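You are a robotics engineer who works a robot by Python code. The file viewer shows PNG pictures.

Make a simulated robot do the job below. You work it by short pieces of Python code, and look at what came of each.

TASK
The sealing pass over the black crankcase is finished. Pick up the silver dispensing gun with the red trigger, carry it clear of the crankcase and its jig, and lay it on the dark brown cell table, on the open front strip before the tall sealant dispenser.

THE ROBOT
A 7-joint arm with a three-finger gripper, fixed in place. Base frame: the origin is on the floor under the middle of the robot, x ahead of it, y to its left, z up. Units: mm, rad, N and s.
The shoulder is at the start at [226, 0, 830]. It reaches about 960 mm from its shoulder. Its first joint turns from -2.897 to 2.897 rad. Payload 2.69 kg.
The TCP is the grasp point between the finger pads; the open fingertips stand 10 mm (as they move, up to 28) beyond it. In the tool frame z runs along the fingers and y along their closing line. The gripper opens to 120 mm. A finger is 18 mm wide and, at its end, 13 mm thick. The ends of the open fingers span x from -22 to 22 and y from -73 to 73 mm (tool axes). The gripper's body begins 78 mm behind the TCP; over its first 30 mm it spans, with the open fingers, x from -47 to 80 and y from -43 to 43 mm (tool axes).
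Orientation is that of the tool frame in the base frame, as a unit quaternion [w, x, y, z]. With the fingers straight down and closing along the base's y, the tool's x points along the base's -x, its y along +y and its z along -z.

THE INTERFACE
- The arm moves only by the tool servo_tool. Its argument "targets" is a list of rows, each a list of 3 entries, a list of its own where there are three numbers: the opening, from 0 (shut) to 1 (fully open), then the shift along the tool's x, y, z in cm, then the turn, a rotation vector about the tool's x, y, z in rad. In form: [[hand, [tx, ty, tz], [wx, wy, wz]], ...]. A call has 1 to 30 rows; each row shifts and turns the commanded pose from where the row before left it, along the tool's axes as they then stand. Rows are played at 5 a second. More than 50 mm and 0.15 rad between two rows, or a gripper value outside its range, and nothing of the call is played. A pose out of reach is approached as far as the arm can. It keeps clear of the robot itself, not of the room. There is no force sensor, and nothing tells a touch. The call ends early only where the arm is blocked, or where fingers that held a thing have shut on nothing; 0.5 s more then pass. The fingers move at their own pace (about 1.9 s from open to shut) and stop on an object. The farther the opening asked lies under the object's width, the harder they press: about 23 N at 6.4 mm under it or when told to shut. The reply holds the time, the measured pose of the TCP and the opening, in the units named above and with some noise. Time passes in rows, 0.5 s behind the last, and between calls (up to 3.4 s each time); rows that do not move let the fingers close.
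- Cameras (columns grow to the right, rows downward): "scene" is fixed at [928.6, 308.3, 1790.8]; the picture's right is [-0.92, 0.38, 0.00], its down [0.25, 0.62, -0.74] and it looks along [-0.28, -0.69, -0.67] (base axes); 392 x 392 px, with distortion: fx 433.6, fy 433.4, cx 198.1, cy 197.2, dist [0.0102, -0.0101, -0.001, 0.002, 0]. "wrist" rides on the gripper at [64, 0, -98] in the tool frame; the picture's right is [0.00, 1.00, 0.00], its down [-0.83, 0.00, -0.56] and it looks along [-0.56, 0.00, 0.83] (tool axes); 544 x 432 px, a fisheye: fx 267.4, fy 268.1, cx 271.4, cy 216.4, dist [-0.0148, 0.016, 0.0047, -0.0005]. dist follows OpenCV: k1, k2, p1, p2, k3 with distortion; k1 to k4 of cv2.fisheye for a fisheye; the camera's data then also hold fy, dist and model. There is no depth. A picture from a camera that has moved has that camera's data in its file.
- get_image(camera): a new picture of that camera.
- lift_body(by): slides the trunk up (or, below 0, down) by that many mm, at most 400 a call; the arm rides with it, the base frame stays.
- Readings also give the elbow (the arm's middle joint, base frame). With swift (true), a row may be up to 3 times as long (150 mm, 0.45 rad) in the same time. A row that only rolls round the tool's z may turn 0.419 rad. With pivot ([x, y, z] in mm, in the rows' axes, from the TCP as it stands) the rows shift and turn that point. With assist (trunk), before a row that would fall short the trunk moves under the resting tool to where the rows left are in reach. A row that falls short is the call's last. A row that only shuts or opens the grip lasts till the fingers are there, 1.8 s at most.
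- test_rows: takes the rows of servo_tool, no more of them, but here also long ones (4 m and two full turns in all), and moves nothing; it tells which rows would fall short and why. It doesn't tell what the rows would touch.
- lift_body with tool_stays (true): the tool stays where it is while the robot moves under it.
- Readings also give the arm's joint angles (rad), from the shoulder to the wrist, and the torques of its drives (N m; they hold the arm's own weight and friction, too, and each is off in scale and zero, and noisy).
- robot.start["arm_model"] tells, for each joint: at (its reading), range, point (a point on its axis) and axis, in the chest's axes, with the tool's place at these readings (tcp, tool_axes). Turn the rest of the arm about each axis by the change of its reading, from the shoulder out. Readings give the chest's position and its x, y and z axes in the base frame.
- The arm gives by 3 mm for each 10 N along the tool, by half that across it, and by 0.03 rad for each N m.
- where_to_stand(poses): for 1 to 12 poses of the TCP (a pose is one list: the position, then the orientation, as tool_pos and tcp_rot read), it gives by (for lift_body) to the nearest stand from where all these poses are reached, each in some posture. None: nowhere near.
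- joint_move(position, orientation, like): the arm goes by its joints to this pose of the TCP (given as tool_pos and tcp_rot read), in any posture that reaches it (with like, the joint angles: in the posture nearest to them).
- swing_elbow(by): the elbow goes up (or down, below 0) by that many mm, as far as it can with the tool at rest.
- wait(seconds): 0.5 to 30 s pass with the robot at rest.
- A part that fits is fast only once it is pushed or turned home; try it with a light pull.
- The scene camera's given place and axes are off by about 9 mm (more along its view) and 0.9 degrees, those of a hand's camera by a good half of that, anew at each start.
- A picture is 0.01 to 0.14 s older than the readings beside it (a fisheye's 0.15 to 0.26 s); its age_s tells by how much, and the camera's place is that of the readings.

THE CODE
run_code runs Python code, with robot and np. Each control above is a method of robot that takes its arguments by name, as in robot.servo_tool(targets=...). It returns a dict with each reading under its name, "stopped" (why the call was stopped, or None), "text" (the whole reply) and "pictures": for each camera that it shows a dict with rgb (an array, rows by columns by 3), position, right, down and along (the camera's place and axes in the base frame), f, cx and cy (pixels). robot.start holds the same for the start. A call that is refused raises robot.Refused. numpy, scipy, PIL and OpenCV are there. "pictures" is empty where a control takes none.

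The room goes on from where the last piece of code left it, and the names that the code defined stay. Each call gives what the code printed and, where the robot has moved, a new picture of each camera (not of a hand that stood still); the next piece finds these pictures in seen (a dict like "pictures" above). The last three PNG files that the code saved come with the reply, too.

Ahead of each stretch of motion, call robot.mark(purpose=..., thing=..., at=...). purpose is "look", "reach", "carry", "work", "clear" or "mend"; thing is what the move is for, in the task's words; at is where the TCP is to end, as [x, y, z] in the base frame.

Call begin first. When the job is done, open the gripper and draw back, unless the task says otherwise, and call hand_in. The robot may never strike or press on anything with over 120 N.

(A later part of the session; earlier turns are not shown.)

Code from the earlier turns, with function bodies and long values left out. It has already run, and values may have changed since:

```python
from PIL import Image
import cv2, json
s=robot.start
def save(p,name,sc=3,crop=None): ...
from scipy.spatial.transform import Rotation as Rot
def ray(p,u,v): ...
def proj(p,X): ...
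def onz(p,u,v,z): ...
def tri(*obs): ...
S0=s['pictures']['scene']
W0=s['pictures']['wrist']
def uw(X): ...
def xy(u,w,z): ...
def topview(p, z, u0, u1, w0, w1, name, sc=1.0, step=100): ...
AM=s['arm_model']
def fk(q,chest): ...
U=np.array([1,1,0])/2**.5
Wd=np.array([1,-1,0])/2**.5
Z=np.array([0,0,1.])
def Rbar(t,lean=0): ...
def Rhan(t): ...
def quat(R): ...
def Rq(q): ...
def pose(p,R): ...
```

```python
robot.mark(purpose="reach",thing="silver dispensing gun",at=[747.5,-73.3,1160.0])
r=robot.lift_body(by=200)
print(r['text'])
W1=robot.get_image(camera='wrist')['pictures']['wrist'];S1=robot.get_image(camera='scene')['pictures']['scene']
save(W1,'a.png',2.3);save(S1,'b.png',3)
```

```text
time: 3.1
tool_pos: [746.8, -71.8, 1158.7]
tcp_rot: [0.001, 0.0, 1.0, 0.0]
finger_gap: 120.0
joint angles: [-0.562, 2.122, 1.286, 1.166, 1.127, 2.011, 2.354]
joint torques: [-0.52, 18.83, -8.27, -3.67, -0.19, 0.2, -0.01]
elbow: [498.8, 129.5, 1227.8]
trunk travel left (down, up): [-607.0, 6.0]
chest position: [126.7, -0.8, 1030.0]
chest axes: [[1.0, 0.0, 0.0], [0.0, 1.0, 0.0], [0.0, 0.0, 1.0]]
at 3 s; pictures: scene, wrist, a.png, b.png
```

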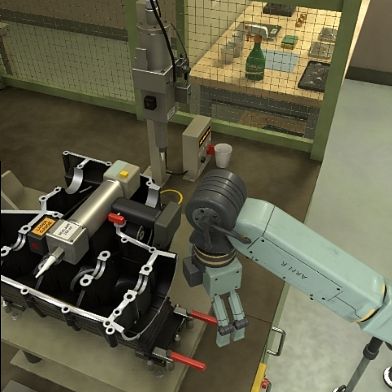

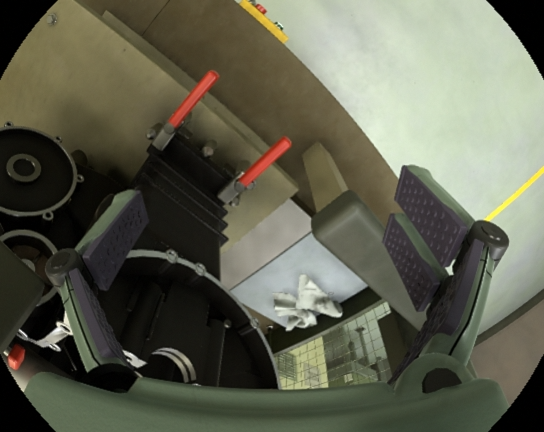

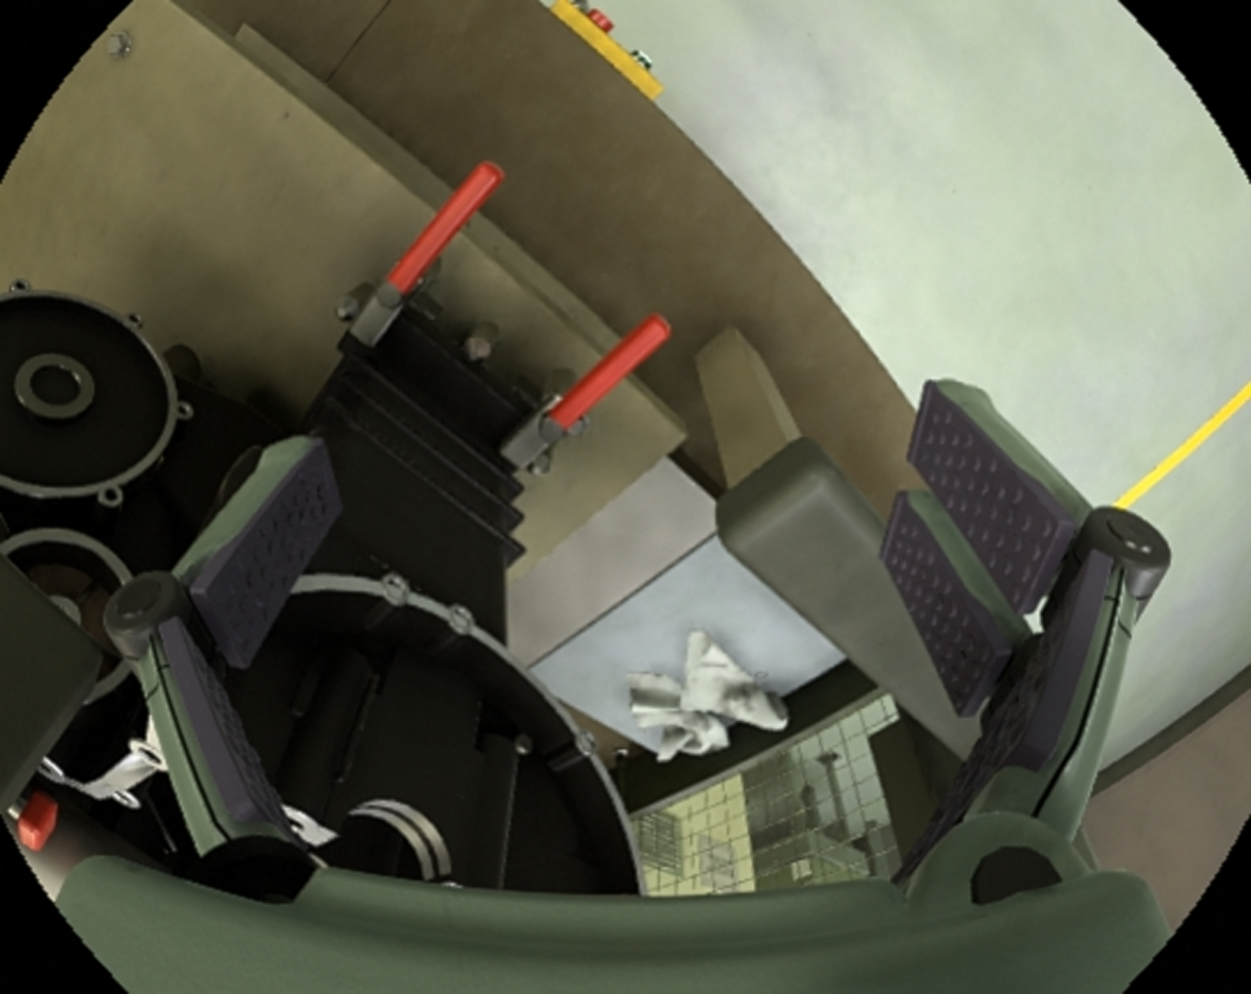

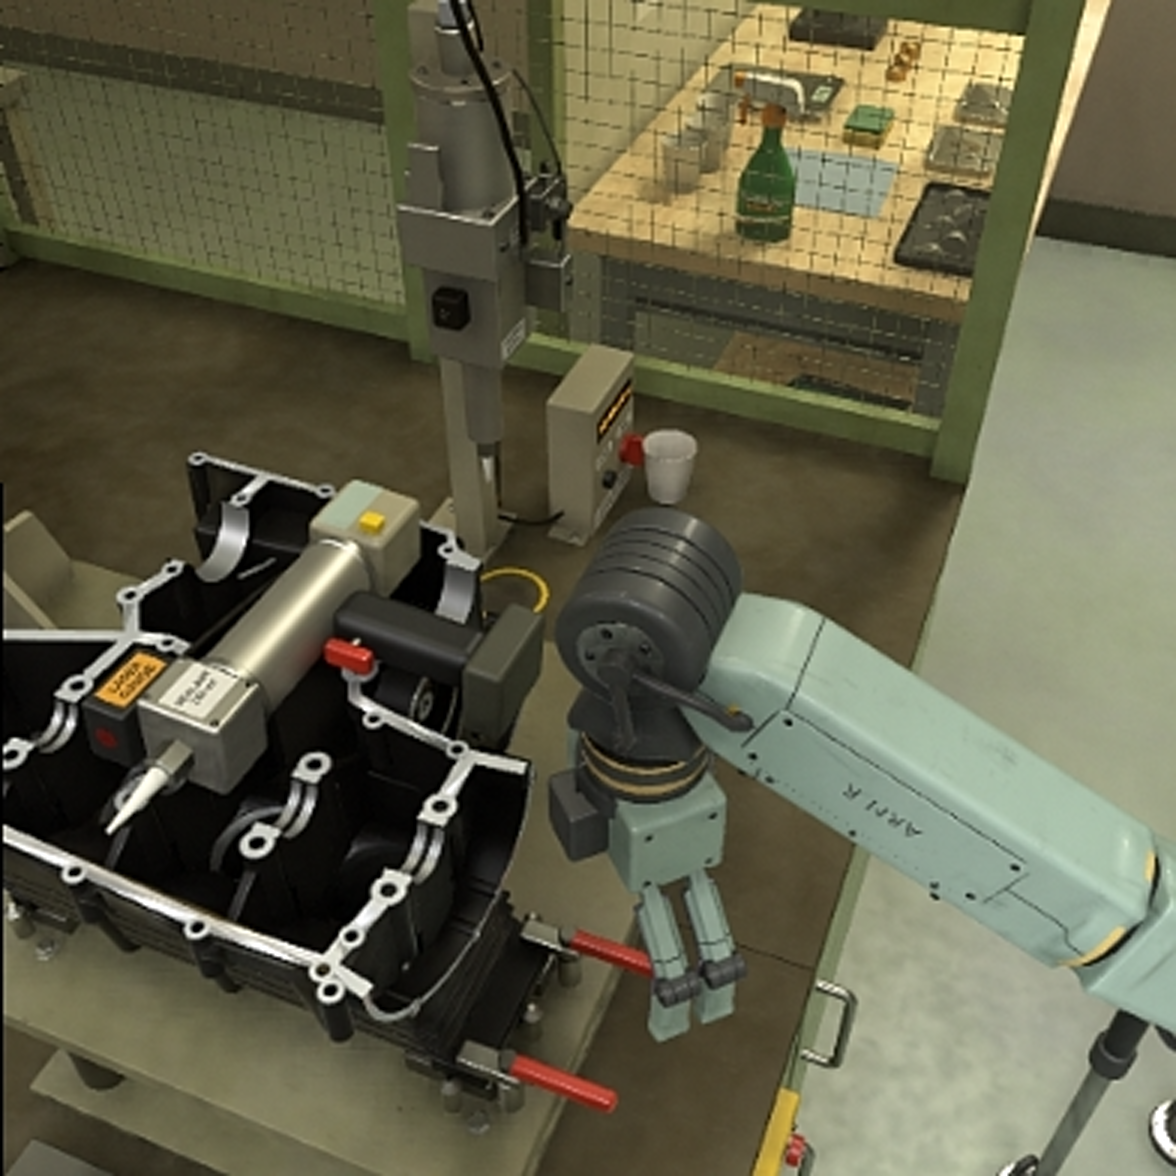

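```python
def T(n,*obs):
    X,e=tri(*obs);print(n,X,'uw',uw(X),e);return X
k=2.3
T('trigger',(S1,352/3,656/3),(W1,38/k,820/k))
T('plate bolt',(S0,667/3,730/3),(W1,119/k,44/k))
T('handle end',(S1,612/3,1102/3),(W1,661/k,323/k))
T('handle end w',(W0,620/2,595/2),(W1,661/k,323/k))
T('pin',(S1,533/3,1011/3),(W1,478/k,347/k))
T('postbase',(W0,341,188),(W1,731/k,327/k))
T('postbase2',(W0,316,207),(W1,696/k,358/k))
T('yellow',(W0,297.5,28),(W1,662/k,88/k))
T('redbtn',(S1,795/3,1148/3),(W1,601/k,20/k))
T('boss',(S1,373/3,719/3),(W1,127/k,799/k))
T('rimlug',(S1,499/3,893/3+0),(W1,460/k,620/k))
T('rimlug',(S0,110+294/6,270+246/6),(W1,395/k,590/k))
T('rimlug',(S0,110+294/6,270+246/6),(W1,460/k,620/k))
T('rimlug',(S0,110+173/6,270+396/6),(W1,585/k,745/k))
T('ball',(S0,110+151/6,270+313/6),(W1,523/k,745/k))
for z in (720,740,760,780,800):
    print(z,'seam',uw(onz(S1,745/3,947/3,z)),uw(onz(S1,808/3,969/3,z)),uw(onz(W1,330/k,77/k,z)),uw(onz(W1,388/k,3/k,z)),uw(onz(W0,307/4,133/4,z)),uw(onz(W0,384/4,2/4,z)))
save(W1,'a.png',6,(0,220,180,400))
```

```text
trigger [ 850.3 -283.7 1213.8] uw [ 400.6  801.9 1213.8] [2.5, 2.5]
plate bolt [ 567.5 -399.5  906.1] uw [118.8 683.8 906.1] [2.6, 2.6]
handle end [765.9 -56.4 992.8] uw [501.7 581.5 992.8] [0.8, 0.8]
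handle end w [766.9 -55.9 987.7] uw [502.8 581.8 987.7] [0.4, 0.4]
pin [ 785.8 -147.2  968.8] uw [451.6 659.7 968.8] [2.3, 2.3]
postbase [847.7  23.1 737.4] uw [615.7 583.1 737.4] [0.7, 0.7]
postbase2 [879.8  -7.5 734.9] uw [616.8 627.4 734.9] [0.7, 0.7]
yellow [640.3 -41.6 709. ] uw [423.3 482.2 709. ] [0.1, 0.1]
redbtn [579.7 -92.9 704.6] uw [344.2 475.6 704.6] [1.0, 1.0]
boss [ 849.2 -244.8 1194.1] uw [ 427.4  773.6 1194.1] [2.6, 2.6]
rimlug [ 807.  -125.4 1139. ] uw [ 482.   659.3 1139. ] [8.1, 8.1]
rimlug [ 822.9 -146.9 1100.1] uw [ 478.   685.8 1100.1] [6.8, 6.8]
rimlug [ 825.1 -127.1 1116.2] uw [ 493.6  673.3 1116.2] [1.2, 1.2]
rimlug [ 874.3  -85.8 1130.4] uw [ 557.6  678.9 1130.4] [0.1, 0.1]
ball [ 872.6 -109.6 1133.5] uw [ 539.5  694.5 1133.5] [1.8, 1.8]
720 seam [184.5 572.8 720. ] [184.3 511.7 720. ] [197.1 660.3 720. ] [196.6 578.7 720. ] [189.3 669.7 720. ] [189.  616.7 720. ]
740 seam [197.4 570.3 740. ] [197.2 510.3 740. ] [205.9 655.6 740. ] [205.3 577.  740. ] [203.6 661.5 740. ] [203.4 611.8 740. ]
760 seam [210.2 567.8 760. ] [210.1 509.  760. ] [214.6 650.9 760. ] [214.1 575.3 760. ] [218.  653.4 760. ] [217.7 606.8 760. ]
780 seam [223.1 565.3 780. ] [223.  507.6 780. ] [223.3 646.1 780. ] [222.8 573.6 780. ] [232.3 645.3 780. ] [232.1 601.8 780. ]
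800 seam [236.  562.8 800. ] [235.9 506.2 800. ] [232.1 641.4 800. ] [231.6 571.9 800. ] [246.6 637.2 800. ] [246.4 596.8 800. ]
at 3 s; pictures: a.png
```

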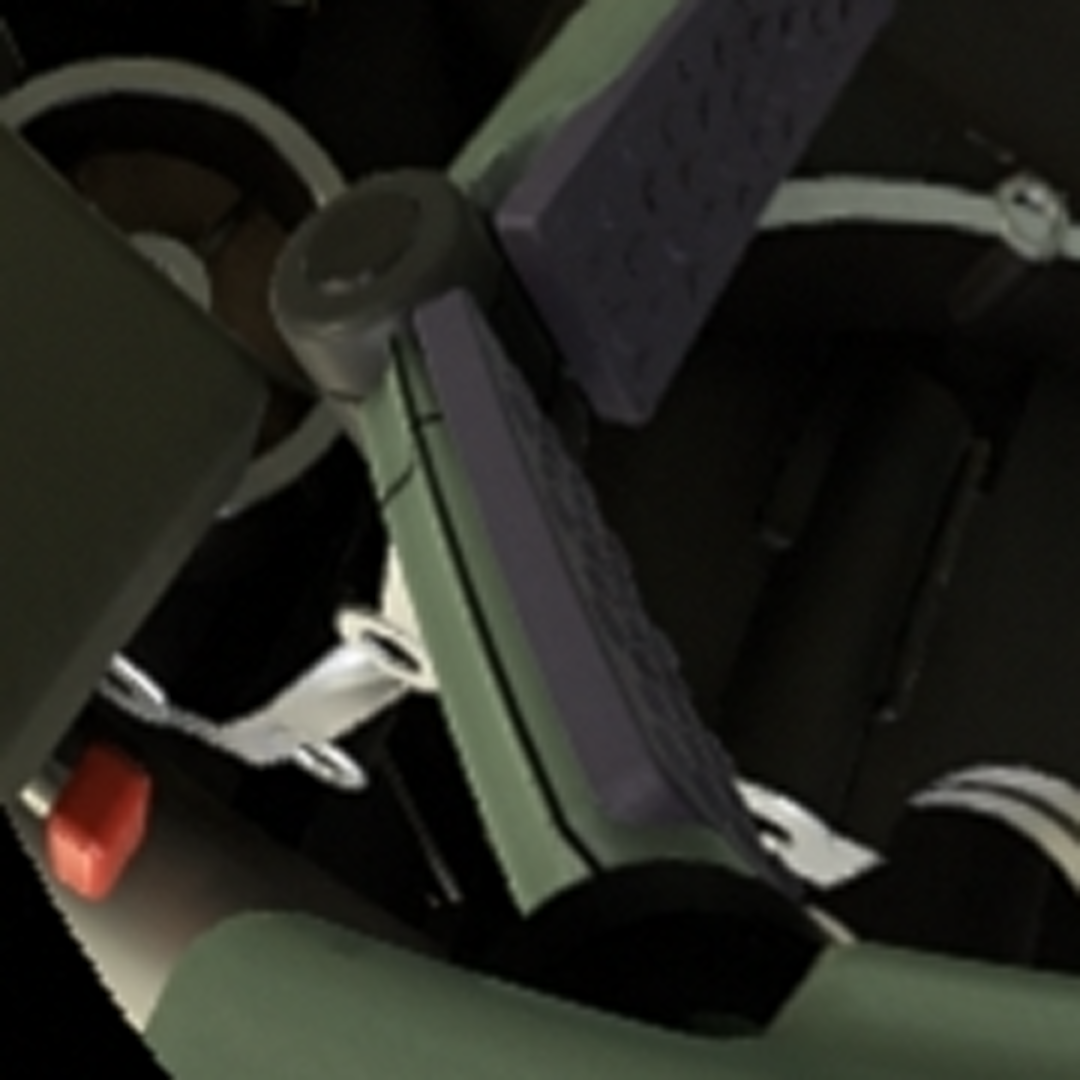

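```python
def avg(cam,n=6):
    ps=[robot.get_image(camera=cam)['pictures'][cam] for _ in range(n)]
    p=dict(ps[-1]);p['rgb']=np.mean([q['rgb'] for q in ps],0).round().astype(np.uint8)
    for k_ in('position','right','down','along'):p[k_]=np.mean([q[k_] for q in ps],0)
    return p
S1=avg('scene');W1=avg('wrist')
topview(S1,1190,220,620,660,960,'a.png',3,20)
topview(S1,1217,220,620,660,960,'b.png',3,20)
topview(S1,1245,220,620,660,960,'c.png',3,20)
```

```text
at 3 s; pictures: a.png, b.png, c.png
```

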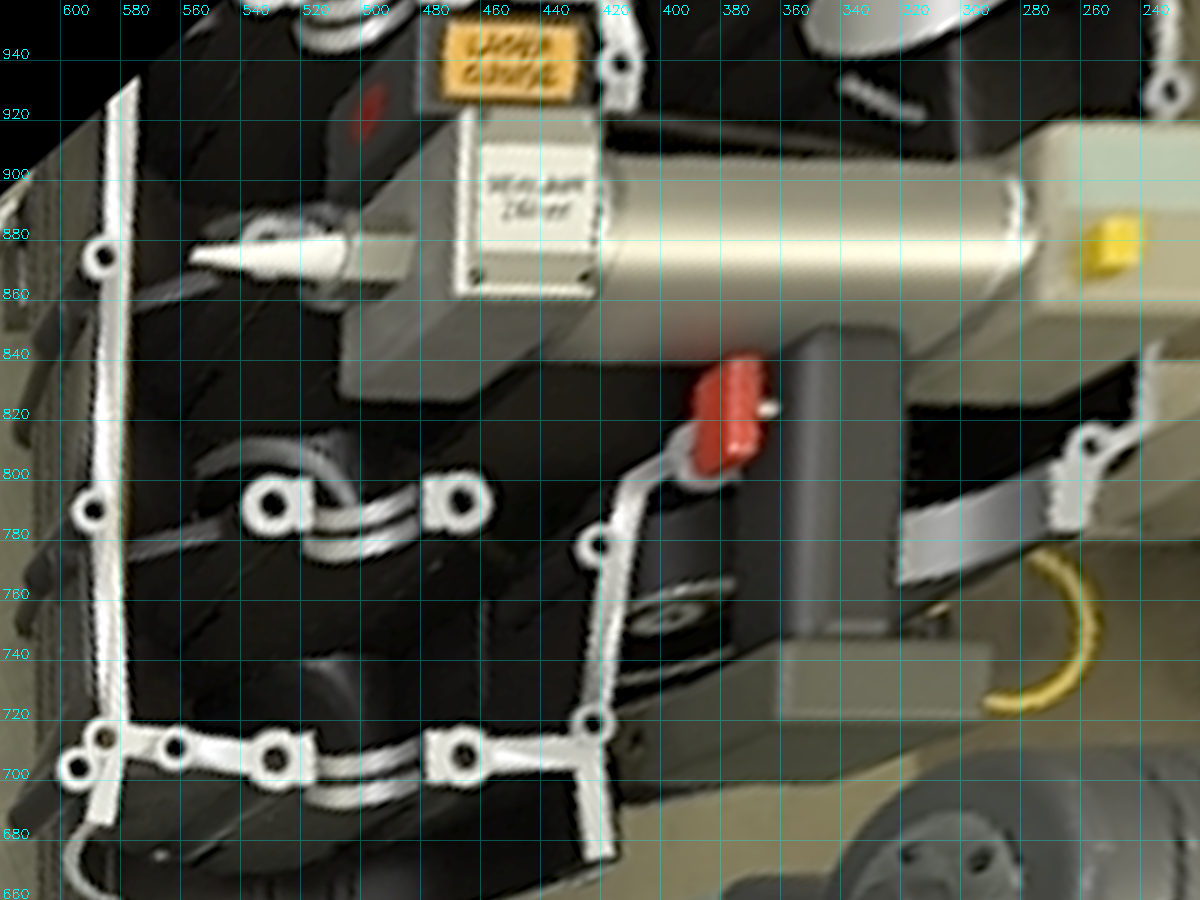

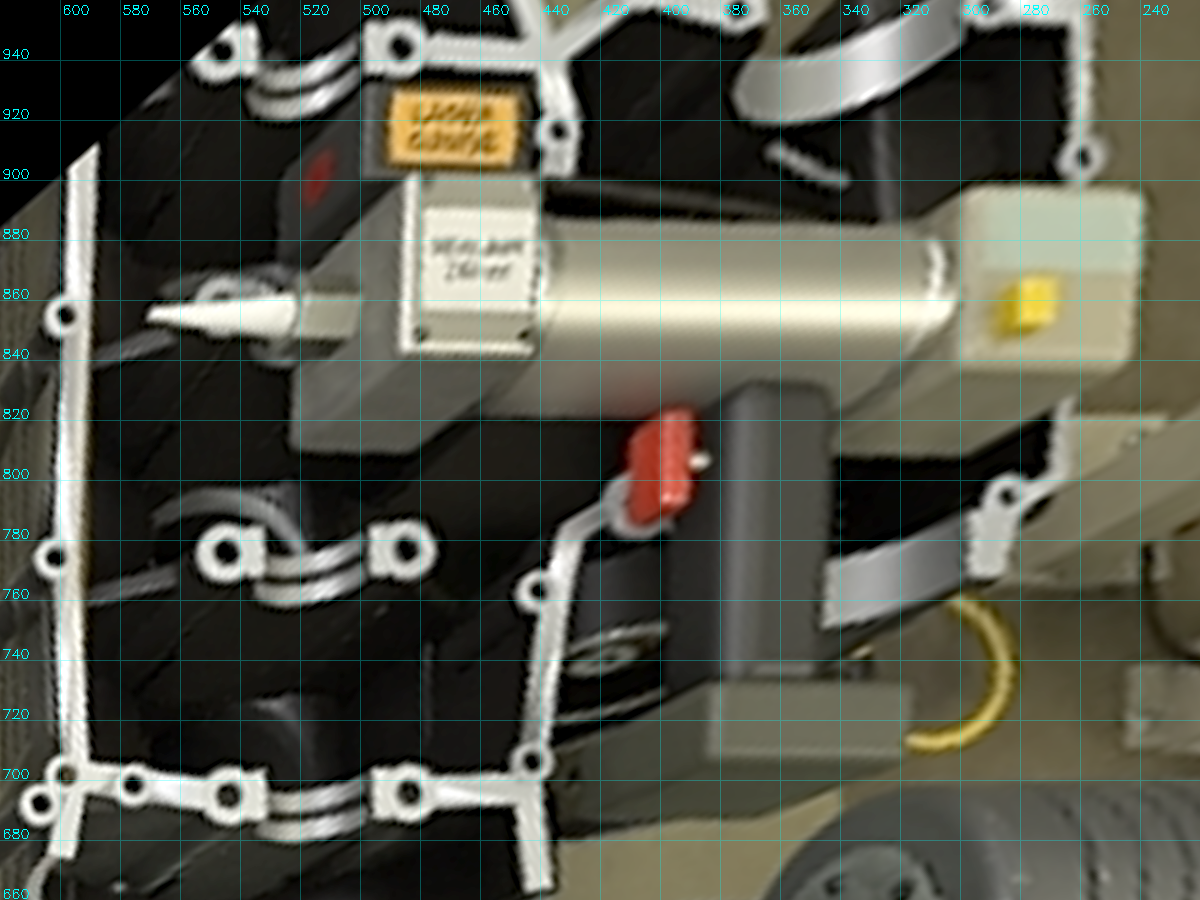

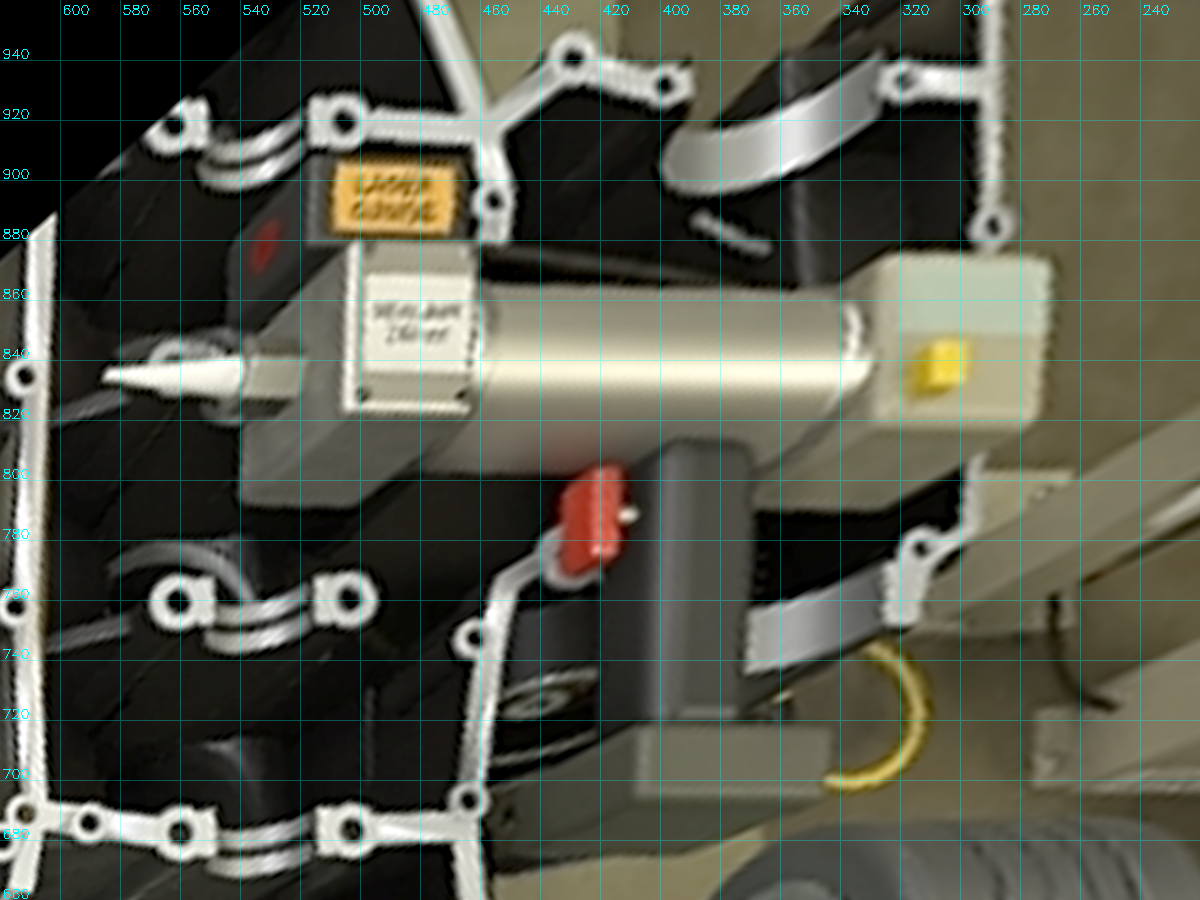

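```python
from scipy.spatial.transform import Slerp
def Rh(t,yaw=0):
    t=np.radians(t);z=np.sin(t)*Wd-np.cos(t)*Z;y=-U;x=np.cross(y,z)
    return Rot.from_rotvec([0,0,np.radians(yaw)]).as_matrix()@np.stack([x,y,z],1)
def now(n=6):
    rs=[robot.get_image(camera='scene') for _ in range(n)]
    if 'tool_pos' not in rs[0]: return None
    return np.mean([r['tool_pos'] for r in rs],0),Rot.from_matrix([Rq(r['tcp_rot']) for r in rs]).mean().as_matrix(),rs
def rows_from(p0,R0,Ps,Rs,hs):
    out=[];p,R=np.array(p0,float),R0
    for P,Q,h in zip(Ps,Rs,hs):
        out.append([float(h),[float(a) for a in R.T@(P-p)/10],[float(a) for a in Rot.from_matrix(R.T@Q).as_rotvec()]]);p,R=P,Q
    return out
def bez(C,s):
    C=[np.array(c,float) for c in C]
    while len(C)>1:C=[a+(b-a)*s for a,b in zip(C,C[1:])]
    return C[0]
def ease(n,a=2,b=3):
    v=np.ones(n)
    for i in range(a):v[i]=(i+1)/(a+1)
    for i in range(b):v[-1-i]=min(v[-1-i],(i+1)/(b+1))
    return np.cumsum(v)/v.sum()
def boxpts(x0,x1,y0,y1,z0,z1,n=5):
    return np.array(np.meshgrid(np.linspace(x0,x1,n),np.linspace(y0,y1,n),np.linspace(z0,z1,n))).reshape(3,-1).T
def handpts(h):
    g=h*60
    return np.vstack([boxpts(-22,22,g,g+16,-78,28),boxpts(-9,9,-g-16,-g,-78,28),boxpts(-47,80,-43,43,-108,-78),boxpts(-90,90,-50,50,-170,-108)])
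def UW(X):
    X=np.atleast_2d(X);return np.stack([X@U,X@Wd,X[:,2]],1)
def clear(Pts,box):
    q=UW(Pts);lo=np.array(box[0::2]);hi=np.array(box[1::2])
    return float(np.linalg.norm(np.maximum(0,np.maximum(lo-q,q-hi)),axis=1).min())
CASE=(215,610,668,1100,900,1192);GUN=(268,575,695,915,1190,1255)
st=now();print(st is None)
p0,R0=(st[0],st[1]) if st else (np.array(r['tool_pos']),Rq(r['tcp_rot']))
print(p0,uw(p0))
pre=xy(372,745,1305);n=20;ss=ease(n,2,2)
Ps=[bez([p0,p0+np.array([0,0,120]),xy(390,650,1325),pre],a) for a in ss]
Rs=[]
for a in ss:
    Rt=Rot.from_rotvec(-U*np.radians(36)*(1-(1-a)**1.5)).as_matrix()
    Rs.append(Rt@Rh(0,-135*(1-a)))
print(np.abs(Rs[-1]-Rh(36)).max(),np.abs(Rh(0,-135)-R0).max())
hs=[1-0.42*a for a in ss]
rows=rows_from(p0,R0,Ps,Rs,hs)
for P,Q,h,rw in zip(Ps,Rs,hs,rows):
    H=handpts(h)@Q.T+P
    print(uw(P),round(clear(H,CASE)),round(clear(H,GUN)),round(np.linalg.norm(rw[1]),2),round(np.linalg.norm(rw[2]),3))
print(robot.test_rows(targets=rows)['text'])
```

```text
True
[ 746.8  -71.8 1158.7] [ 477.3  578.8 1158.7]
1.1102230246251565e-16 0.001999998000002
[ 477.2  578.9 1165.3] 27 28 0.66 0.046
[ 476.5  579.5 1178. ] 22 45 1.28 0.094
[ 474.3  581.4 1196. ] 16 46 1.82 0.14
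[ 470.7  584.5 1212.6] 11 37 1.73 0.14
[ 466.1  588.9 1227.9] 23 32 1.65 0.139
[ 460.4  594.3 1241.8] 38 26 1.6 0.139
[ 454.   600.8 1254.4] 51 21 1.56 0.138
[ 446.9  608.3 1265.7] 63 15 1.53 0.137
[ 439.3  616.9 1275.7] 74 19 1.52 0.137
[ 431.4  626.3 1284.4] 82 26 1.51 0.136
[ 423.3  636.6 1291.7] 77 30 1.5 0.136
[ 415.2  647.8 1297.8] 75 33 1.51 0.135
[ 407.3  659.7 1302.6] 73 35 1.51 0.135
[ 399.7  672.4 1306.2] 69 28 1.52 0.134
[ 392.5  685.7 1308.4] 68 22 1.53 0.133
[ 386.   699.7 1309.4] 71 15 1.55 0.133
[ 380.4  714.3 1309.2] 74 11 1.57 0.132
[ 375.6  729.4 1307.7] 76 13 1.59 0.132
[ 373.1  739.7 1306. ] 77 14 1.08 0.088
[ 372.  745. 1305.] 77 14 0.55 0.044
every row is in reach
at 3 s; pictures: scene, wrist
```

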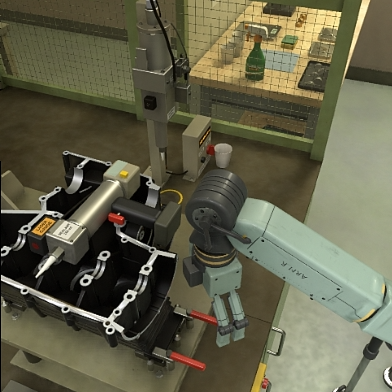

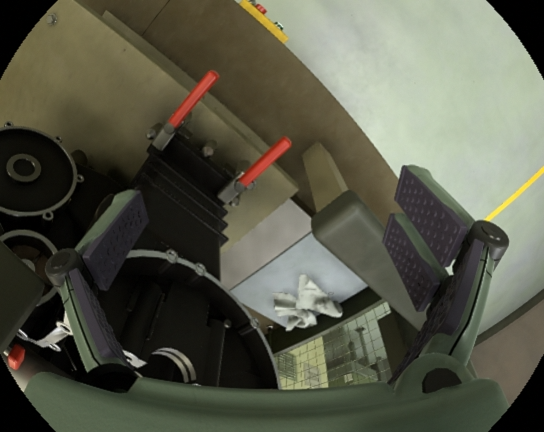

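```python
pre=xy(372,748,1315);n=20;ss=ease(n,2,2)
Ps=[bez([p0,p0+np.array([0,0,175]),xy(390,630,1335),pre],a) for a in ss]
rows=rows_from(p0,R0,Ps,Rs,hs)
cl=[(round(clear(handpts(h)@Q.T+P,CASE)),round(clear(handpts(h)@Q.T+P,GUN))) for P,Q,h in zip(Ps,Rs,hs)]
print(cl)
t=robot.test_rows(targets=rows)['text'];print(t)
if 'every row' in t and np.min(cl)>=18:
    robot.mark(purpose="reach",thing="silver dispensing gun",at=[float(a) for a in xy(372,762,1230)])
    r=robot.servo_tool(targets=rows);print(r['text'])
    cmd=(Ps[-1],Rs[-1],hs[-1])
    print(uw(r['tool_pos']),Rot.from_matrix(Rs[-1].T@Rq(r['tcp_rot'])).as_rotvec())
```

```text
[(27, 31), (23, 51), (17, 44), (26, 39), (46, 34), (64, 30), (78, 32), (91, 39), (101, 47), (105, 52), (101, 55), (98, 56), (94, 55), (87, 46), (84, 38), (84, 29), (86, 23), (87, 24), (87, 24), (87, 24)]
would fall short: row 3, 5 (row 3: joint 2, 6 at its end (1 is at the shoulder); short by 11.0 mm and 0.052 rad; another posture of the arm reaches the last pose; with assist the robot looks for a place from which the rows are in reach)
at 3 s; pictures: scene, wrist
```

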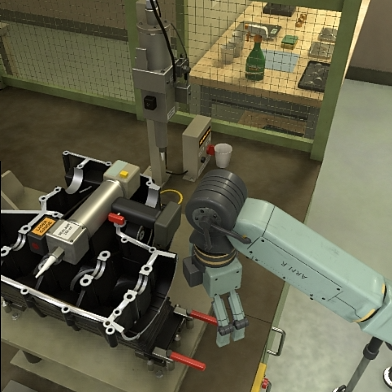

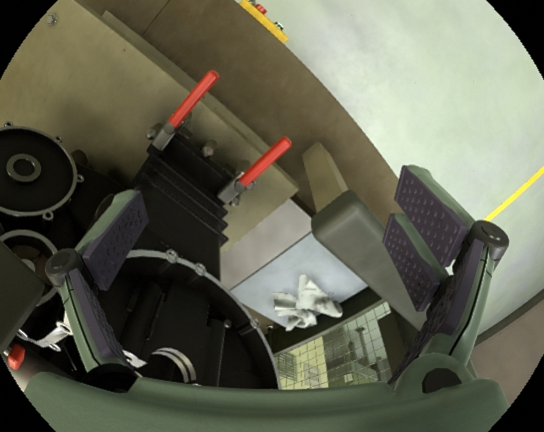

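```python
n=22;ss=ease(n,2,2);sr=ease(n,5,2)
Ps=[bez([p0,p0+np.array([0,0,165]),xy(390,630,1335),pre],a) for a in ss]
Rs=[Rot.from_rotvec(-U*np.radians(36)*(1-(1-a)**2.6)).as_matrix()@Rh(0,-135*(1-b)) for a,b in zip(ss,sr)]
hs=[1-0.42*a for a in ss]
rows=rows_from(p0,R0,Ps,Rs,hs)
cl=[(round(clear(handpts(h)@Q.T+P,CASE)),round(clear(handpts(h)@Q.T+P,GUN))) for P,Q,h in zip(Ps,Rs,hs)]
print(cl,max(np.linalg.norm(w[2]) for w in rows))
t=robot.test_rows(targets=rows)['text'];print(t)
if 'every row' in t and np.min(cl)>=18:
    robot.mark(purpose="reach",thing="silver dispensing gun",at=[float(a) for a in xy(372,762,1230)])
    r=robot.servo_tool(targets=rows);print(r['text'])
    cmd=(Ps[-1],Rs[-1],hs[-1])
    print(uw(r['tool_pos']),Rot.from_matrix(Rs[-1].T@Rq(r['tcp_rot'])).as_rotvec())
```

```text
[(28, 31), (25, 51), (20, 48), (24, 43), (41, 37), (58, 32), (72, 31), (85, 37), (96, 44), (103, 51), (98, 54), (95, 57), (93, 57), (89, 57), (84, 47), (81, 40), (81, 33), (83, 23), (85, 22), (86, 23), (87, 24), (87, 24)] 0.13845333270227705
every row is in reach
time: 8.1
tool_pos: [791.0, -266.8, 1313.1]
tcp_rot: [0.12, 0.879, -0.363, 0.284]
finger_gap: 68.9
joint angles: [-0.14, 2.166, 1.007, 0.819, 1.494, 1.73, -0.099]
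joint torques: [-1.59, 19.09, -6.53, -0.59, -0.08, -0.98, -0.04]
elbow: [513.3, 14.2, 1248.6]
joints allow a turn about the tool's z of: [2.967, -2.793]
trunk travel left (down, up): [-607.0, 6.0]
chest position: [126.7, -0.9, 1030.3]
chest axes: [[1.0, 0.0, 0.0], [0.0, 1.0, 0.0001], [0.0, -0.0001, 1.0]]
[ 370.7  748.  1313.1] [-0.004 -0.001 -0.003]
at 8 s; pictures: scene, wrist
```

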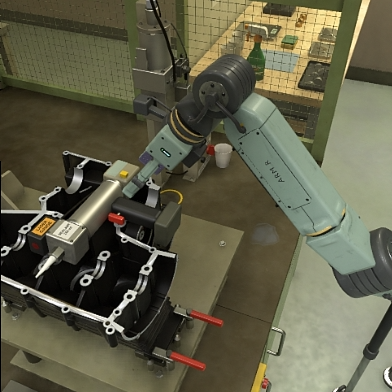

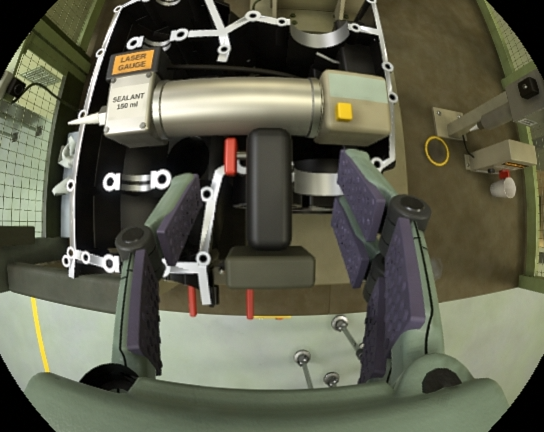

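```python
S2=avg('scene');W2=avg('wrist')
print({k_:v for k_,v in W2.items() if k_!='rgb'},uw(W2['position']))
def gam(p,g=0.7): return (255*(np.asarray(p['rgb'])/255.)**g).astype(np.uint8)
save(gam(W2),'a.png',5,(60,30,300,310))
save(gam(W2),'b.png',5,(200,30,440,330))
save(gam(W2),'c.png',7,(380,60,544,330))
```

```text
{'position': array([ 787.3, -261. , 1431.8]), 'right': array([-0.705, -0.71 ,  0.008]), 'down': array([-0.709,  0.704, -0.039]), 'along': array([ 0.022, -0.033, -0.999]), 'f': 267.4, 'cx': 271.4, 'cy': 216.4, 'fy': 268.1, 'dist': array([-0.015,  0.016,  0.005, -0.001]), 'model': 'fisheye', 'age_s': 0.228} [ 372.2  741.3 1431.8]
at 8 s; pictures: a.png, b.png, c.png
```

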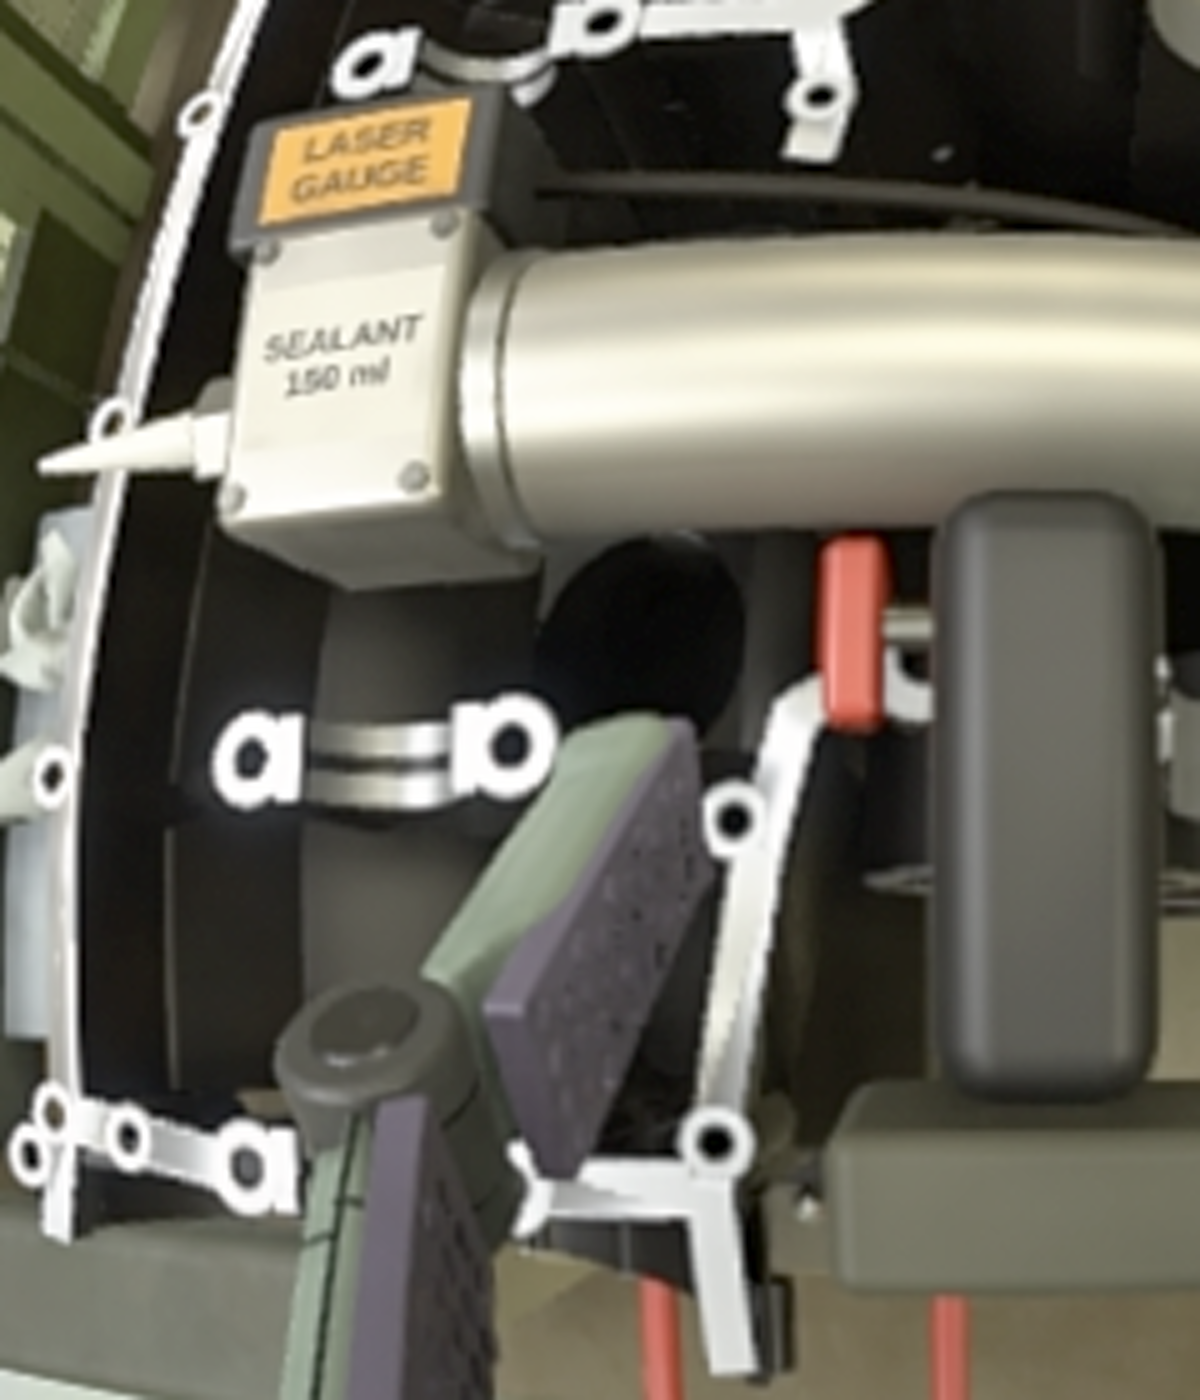

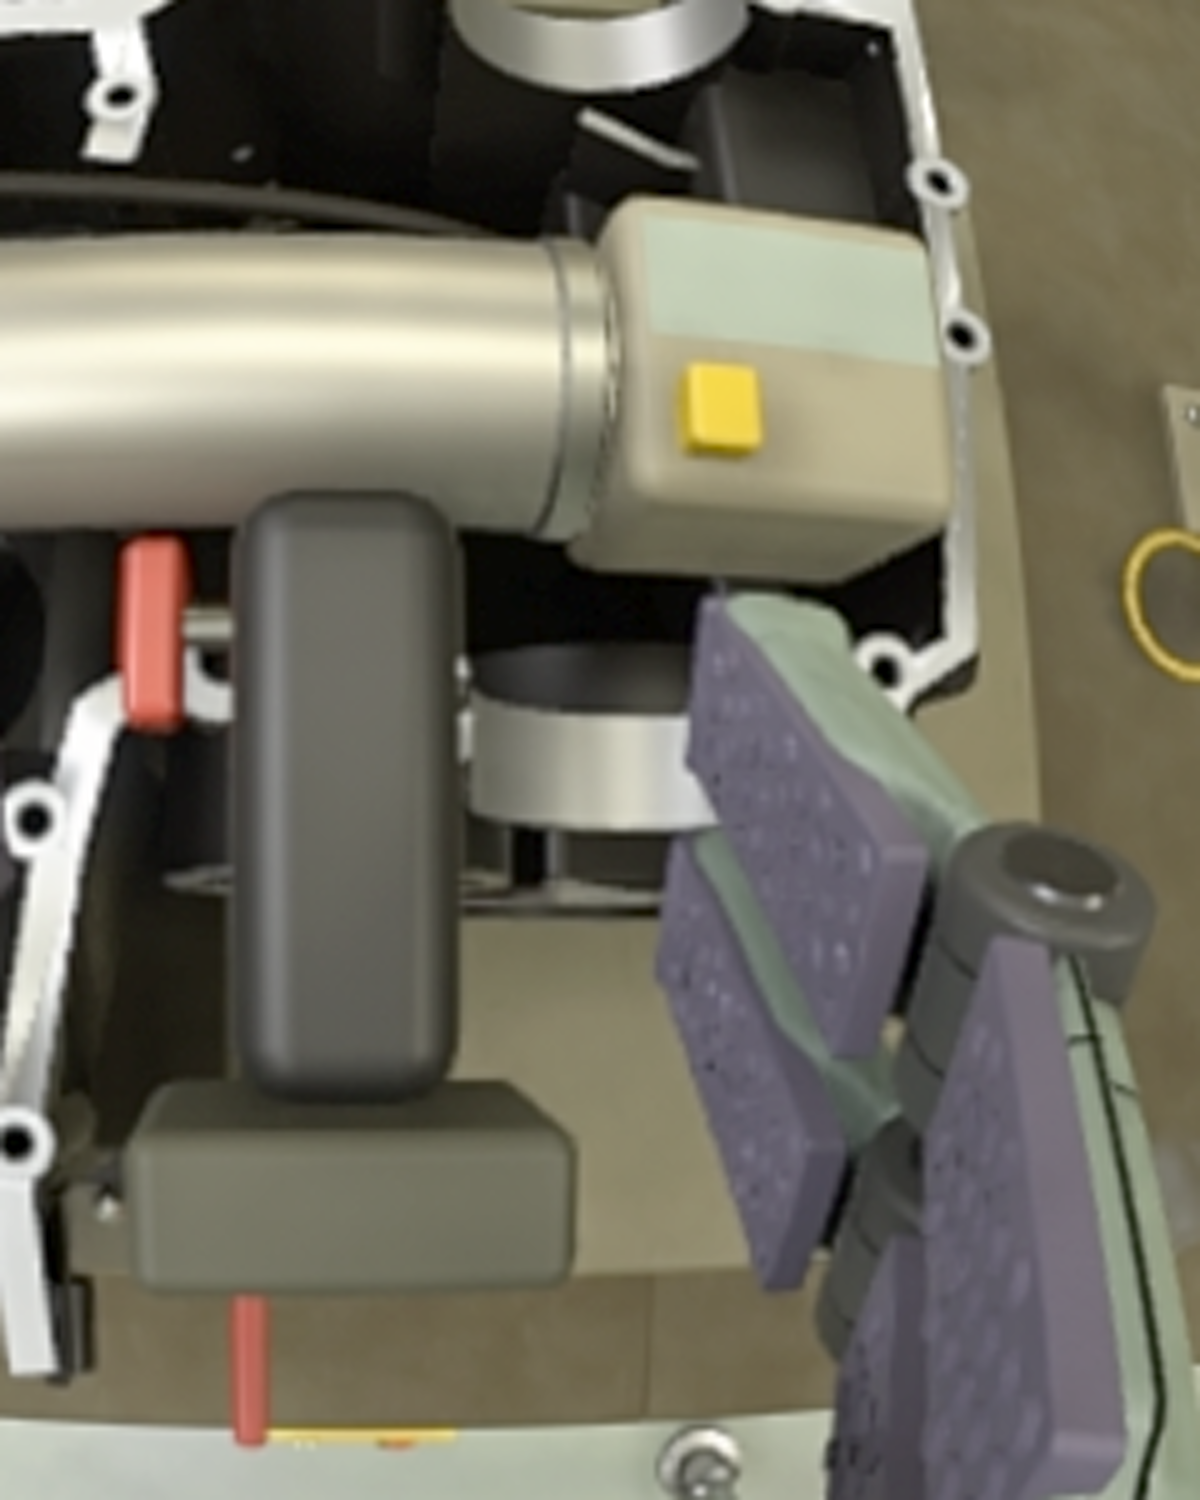

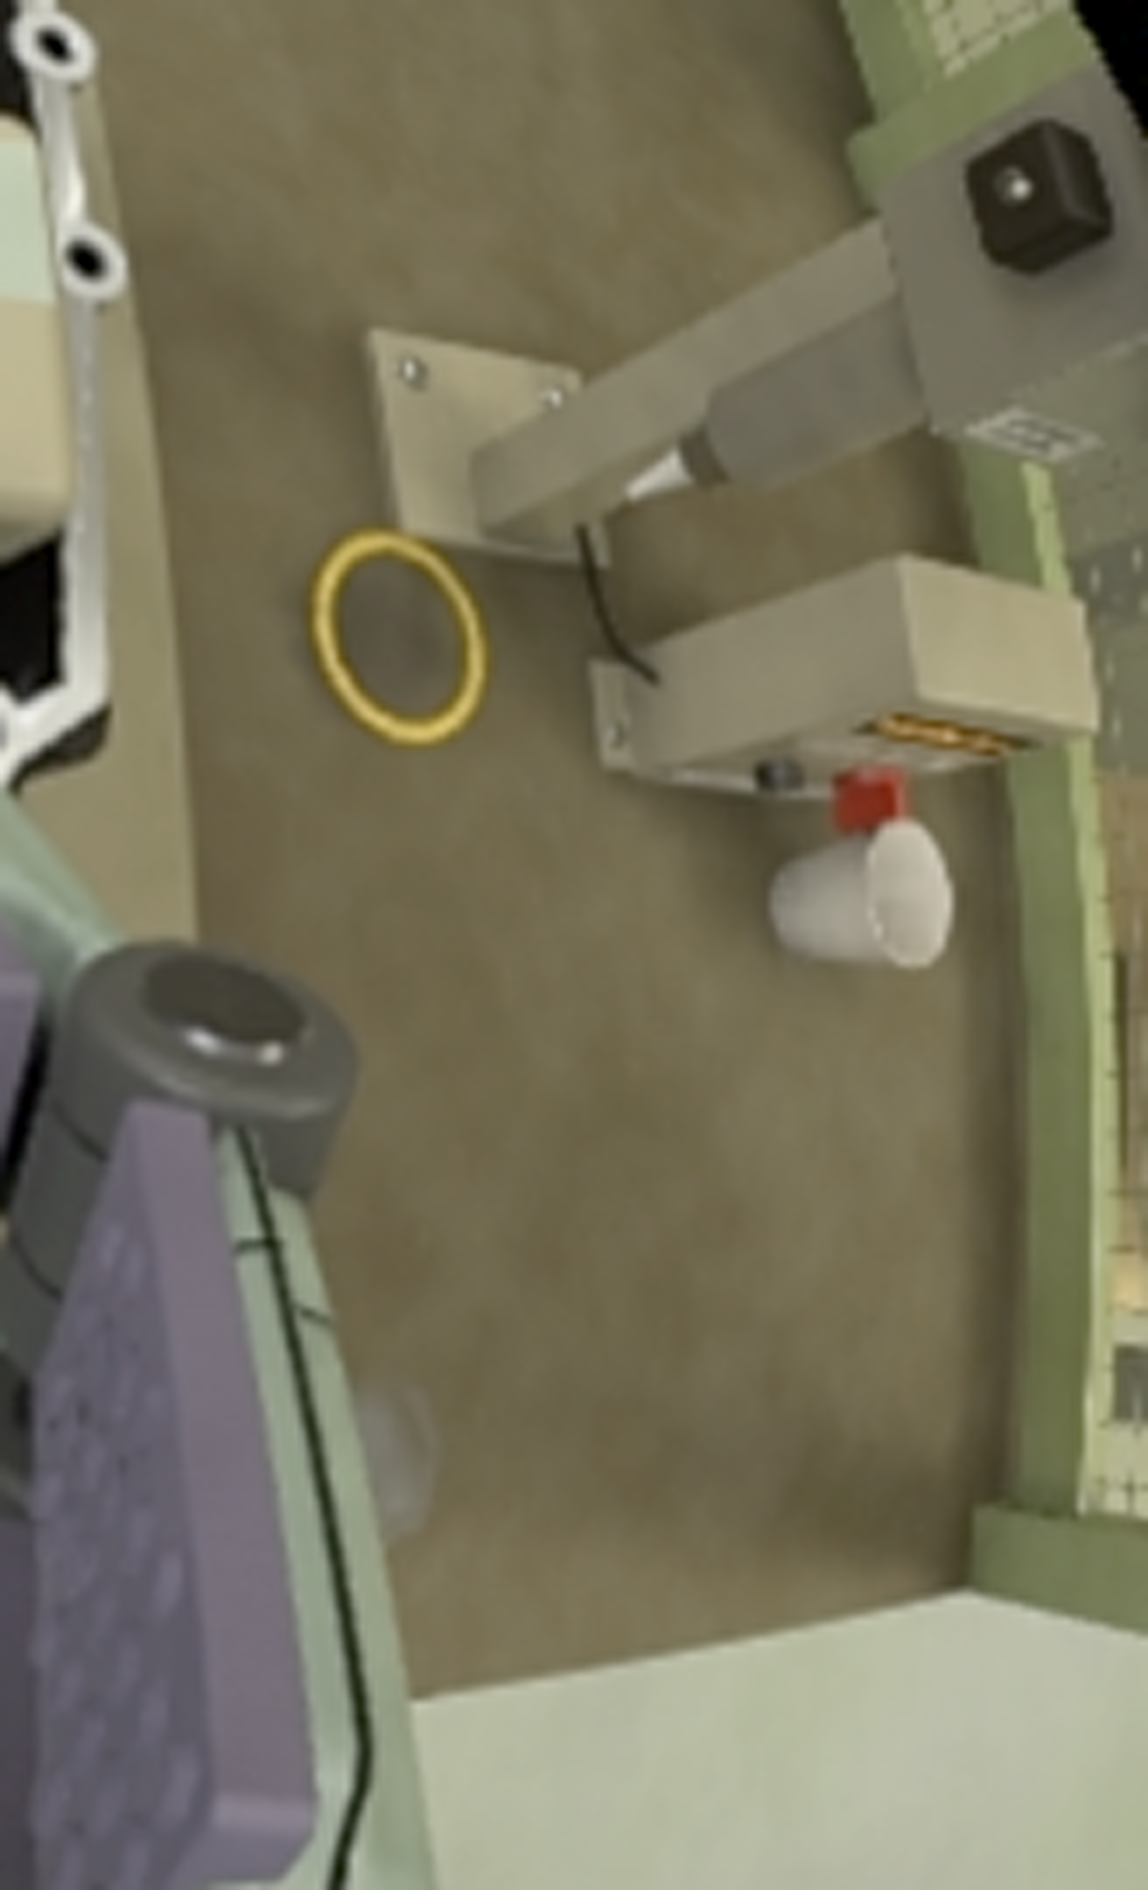

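```python
save(gam(S1),'a.png',7,(0,140,190,345))
save(gam(S2),'b.png',7,(140,220,310,392))
save(gam(W1),'c.png',4,(0,0,340,390))
```

```text
at 8 s; pictures: a.png, b.png, c.png
```

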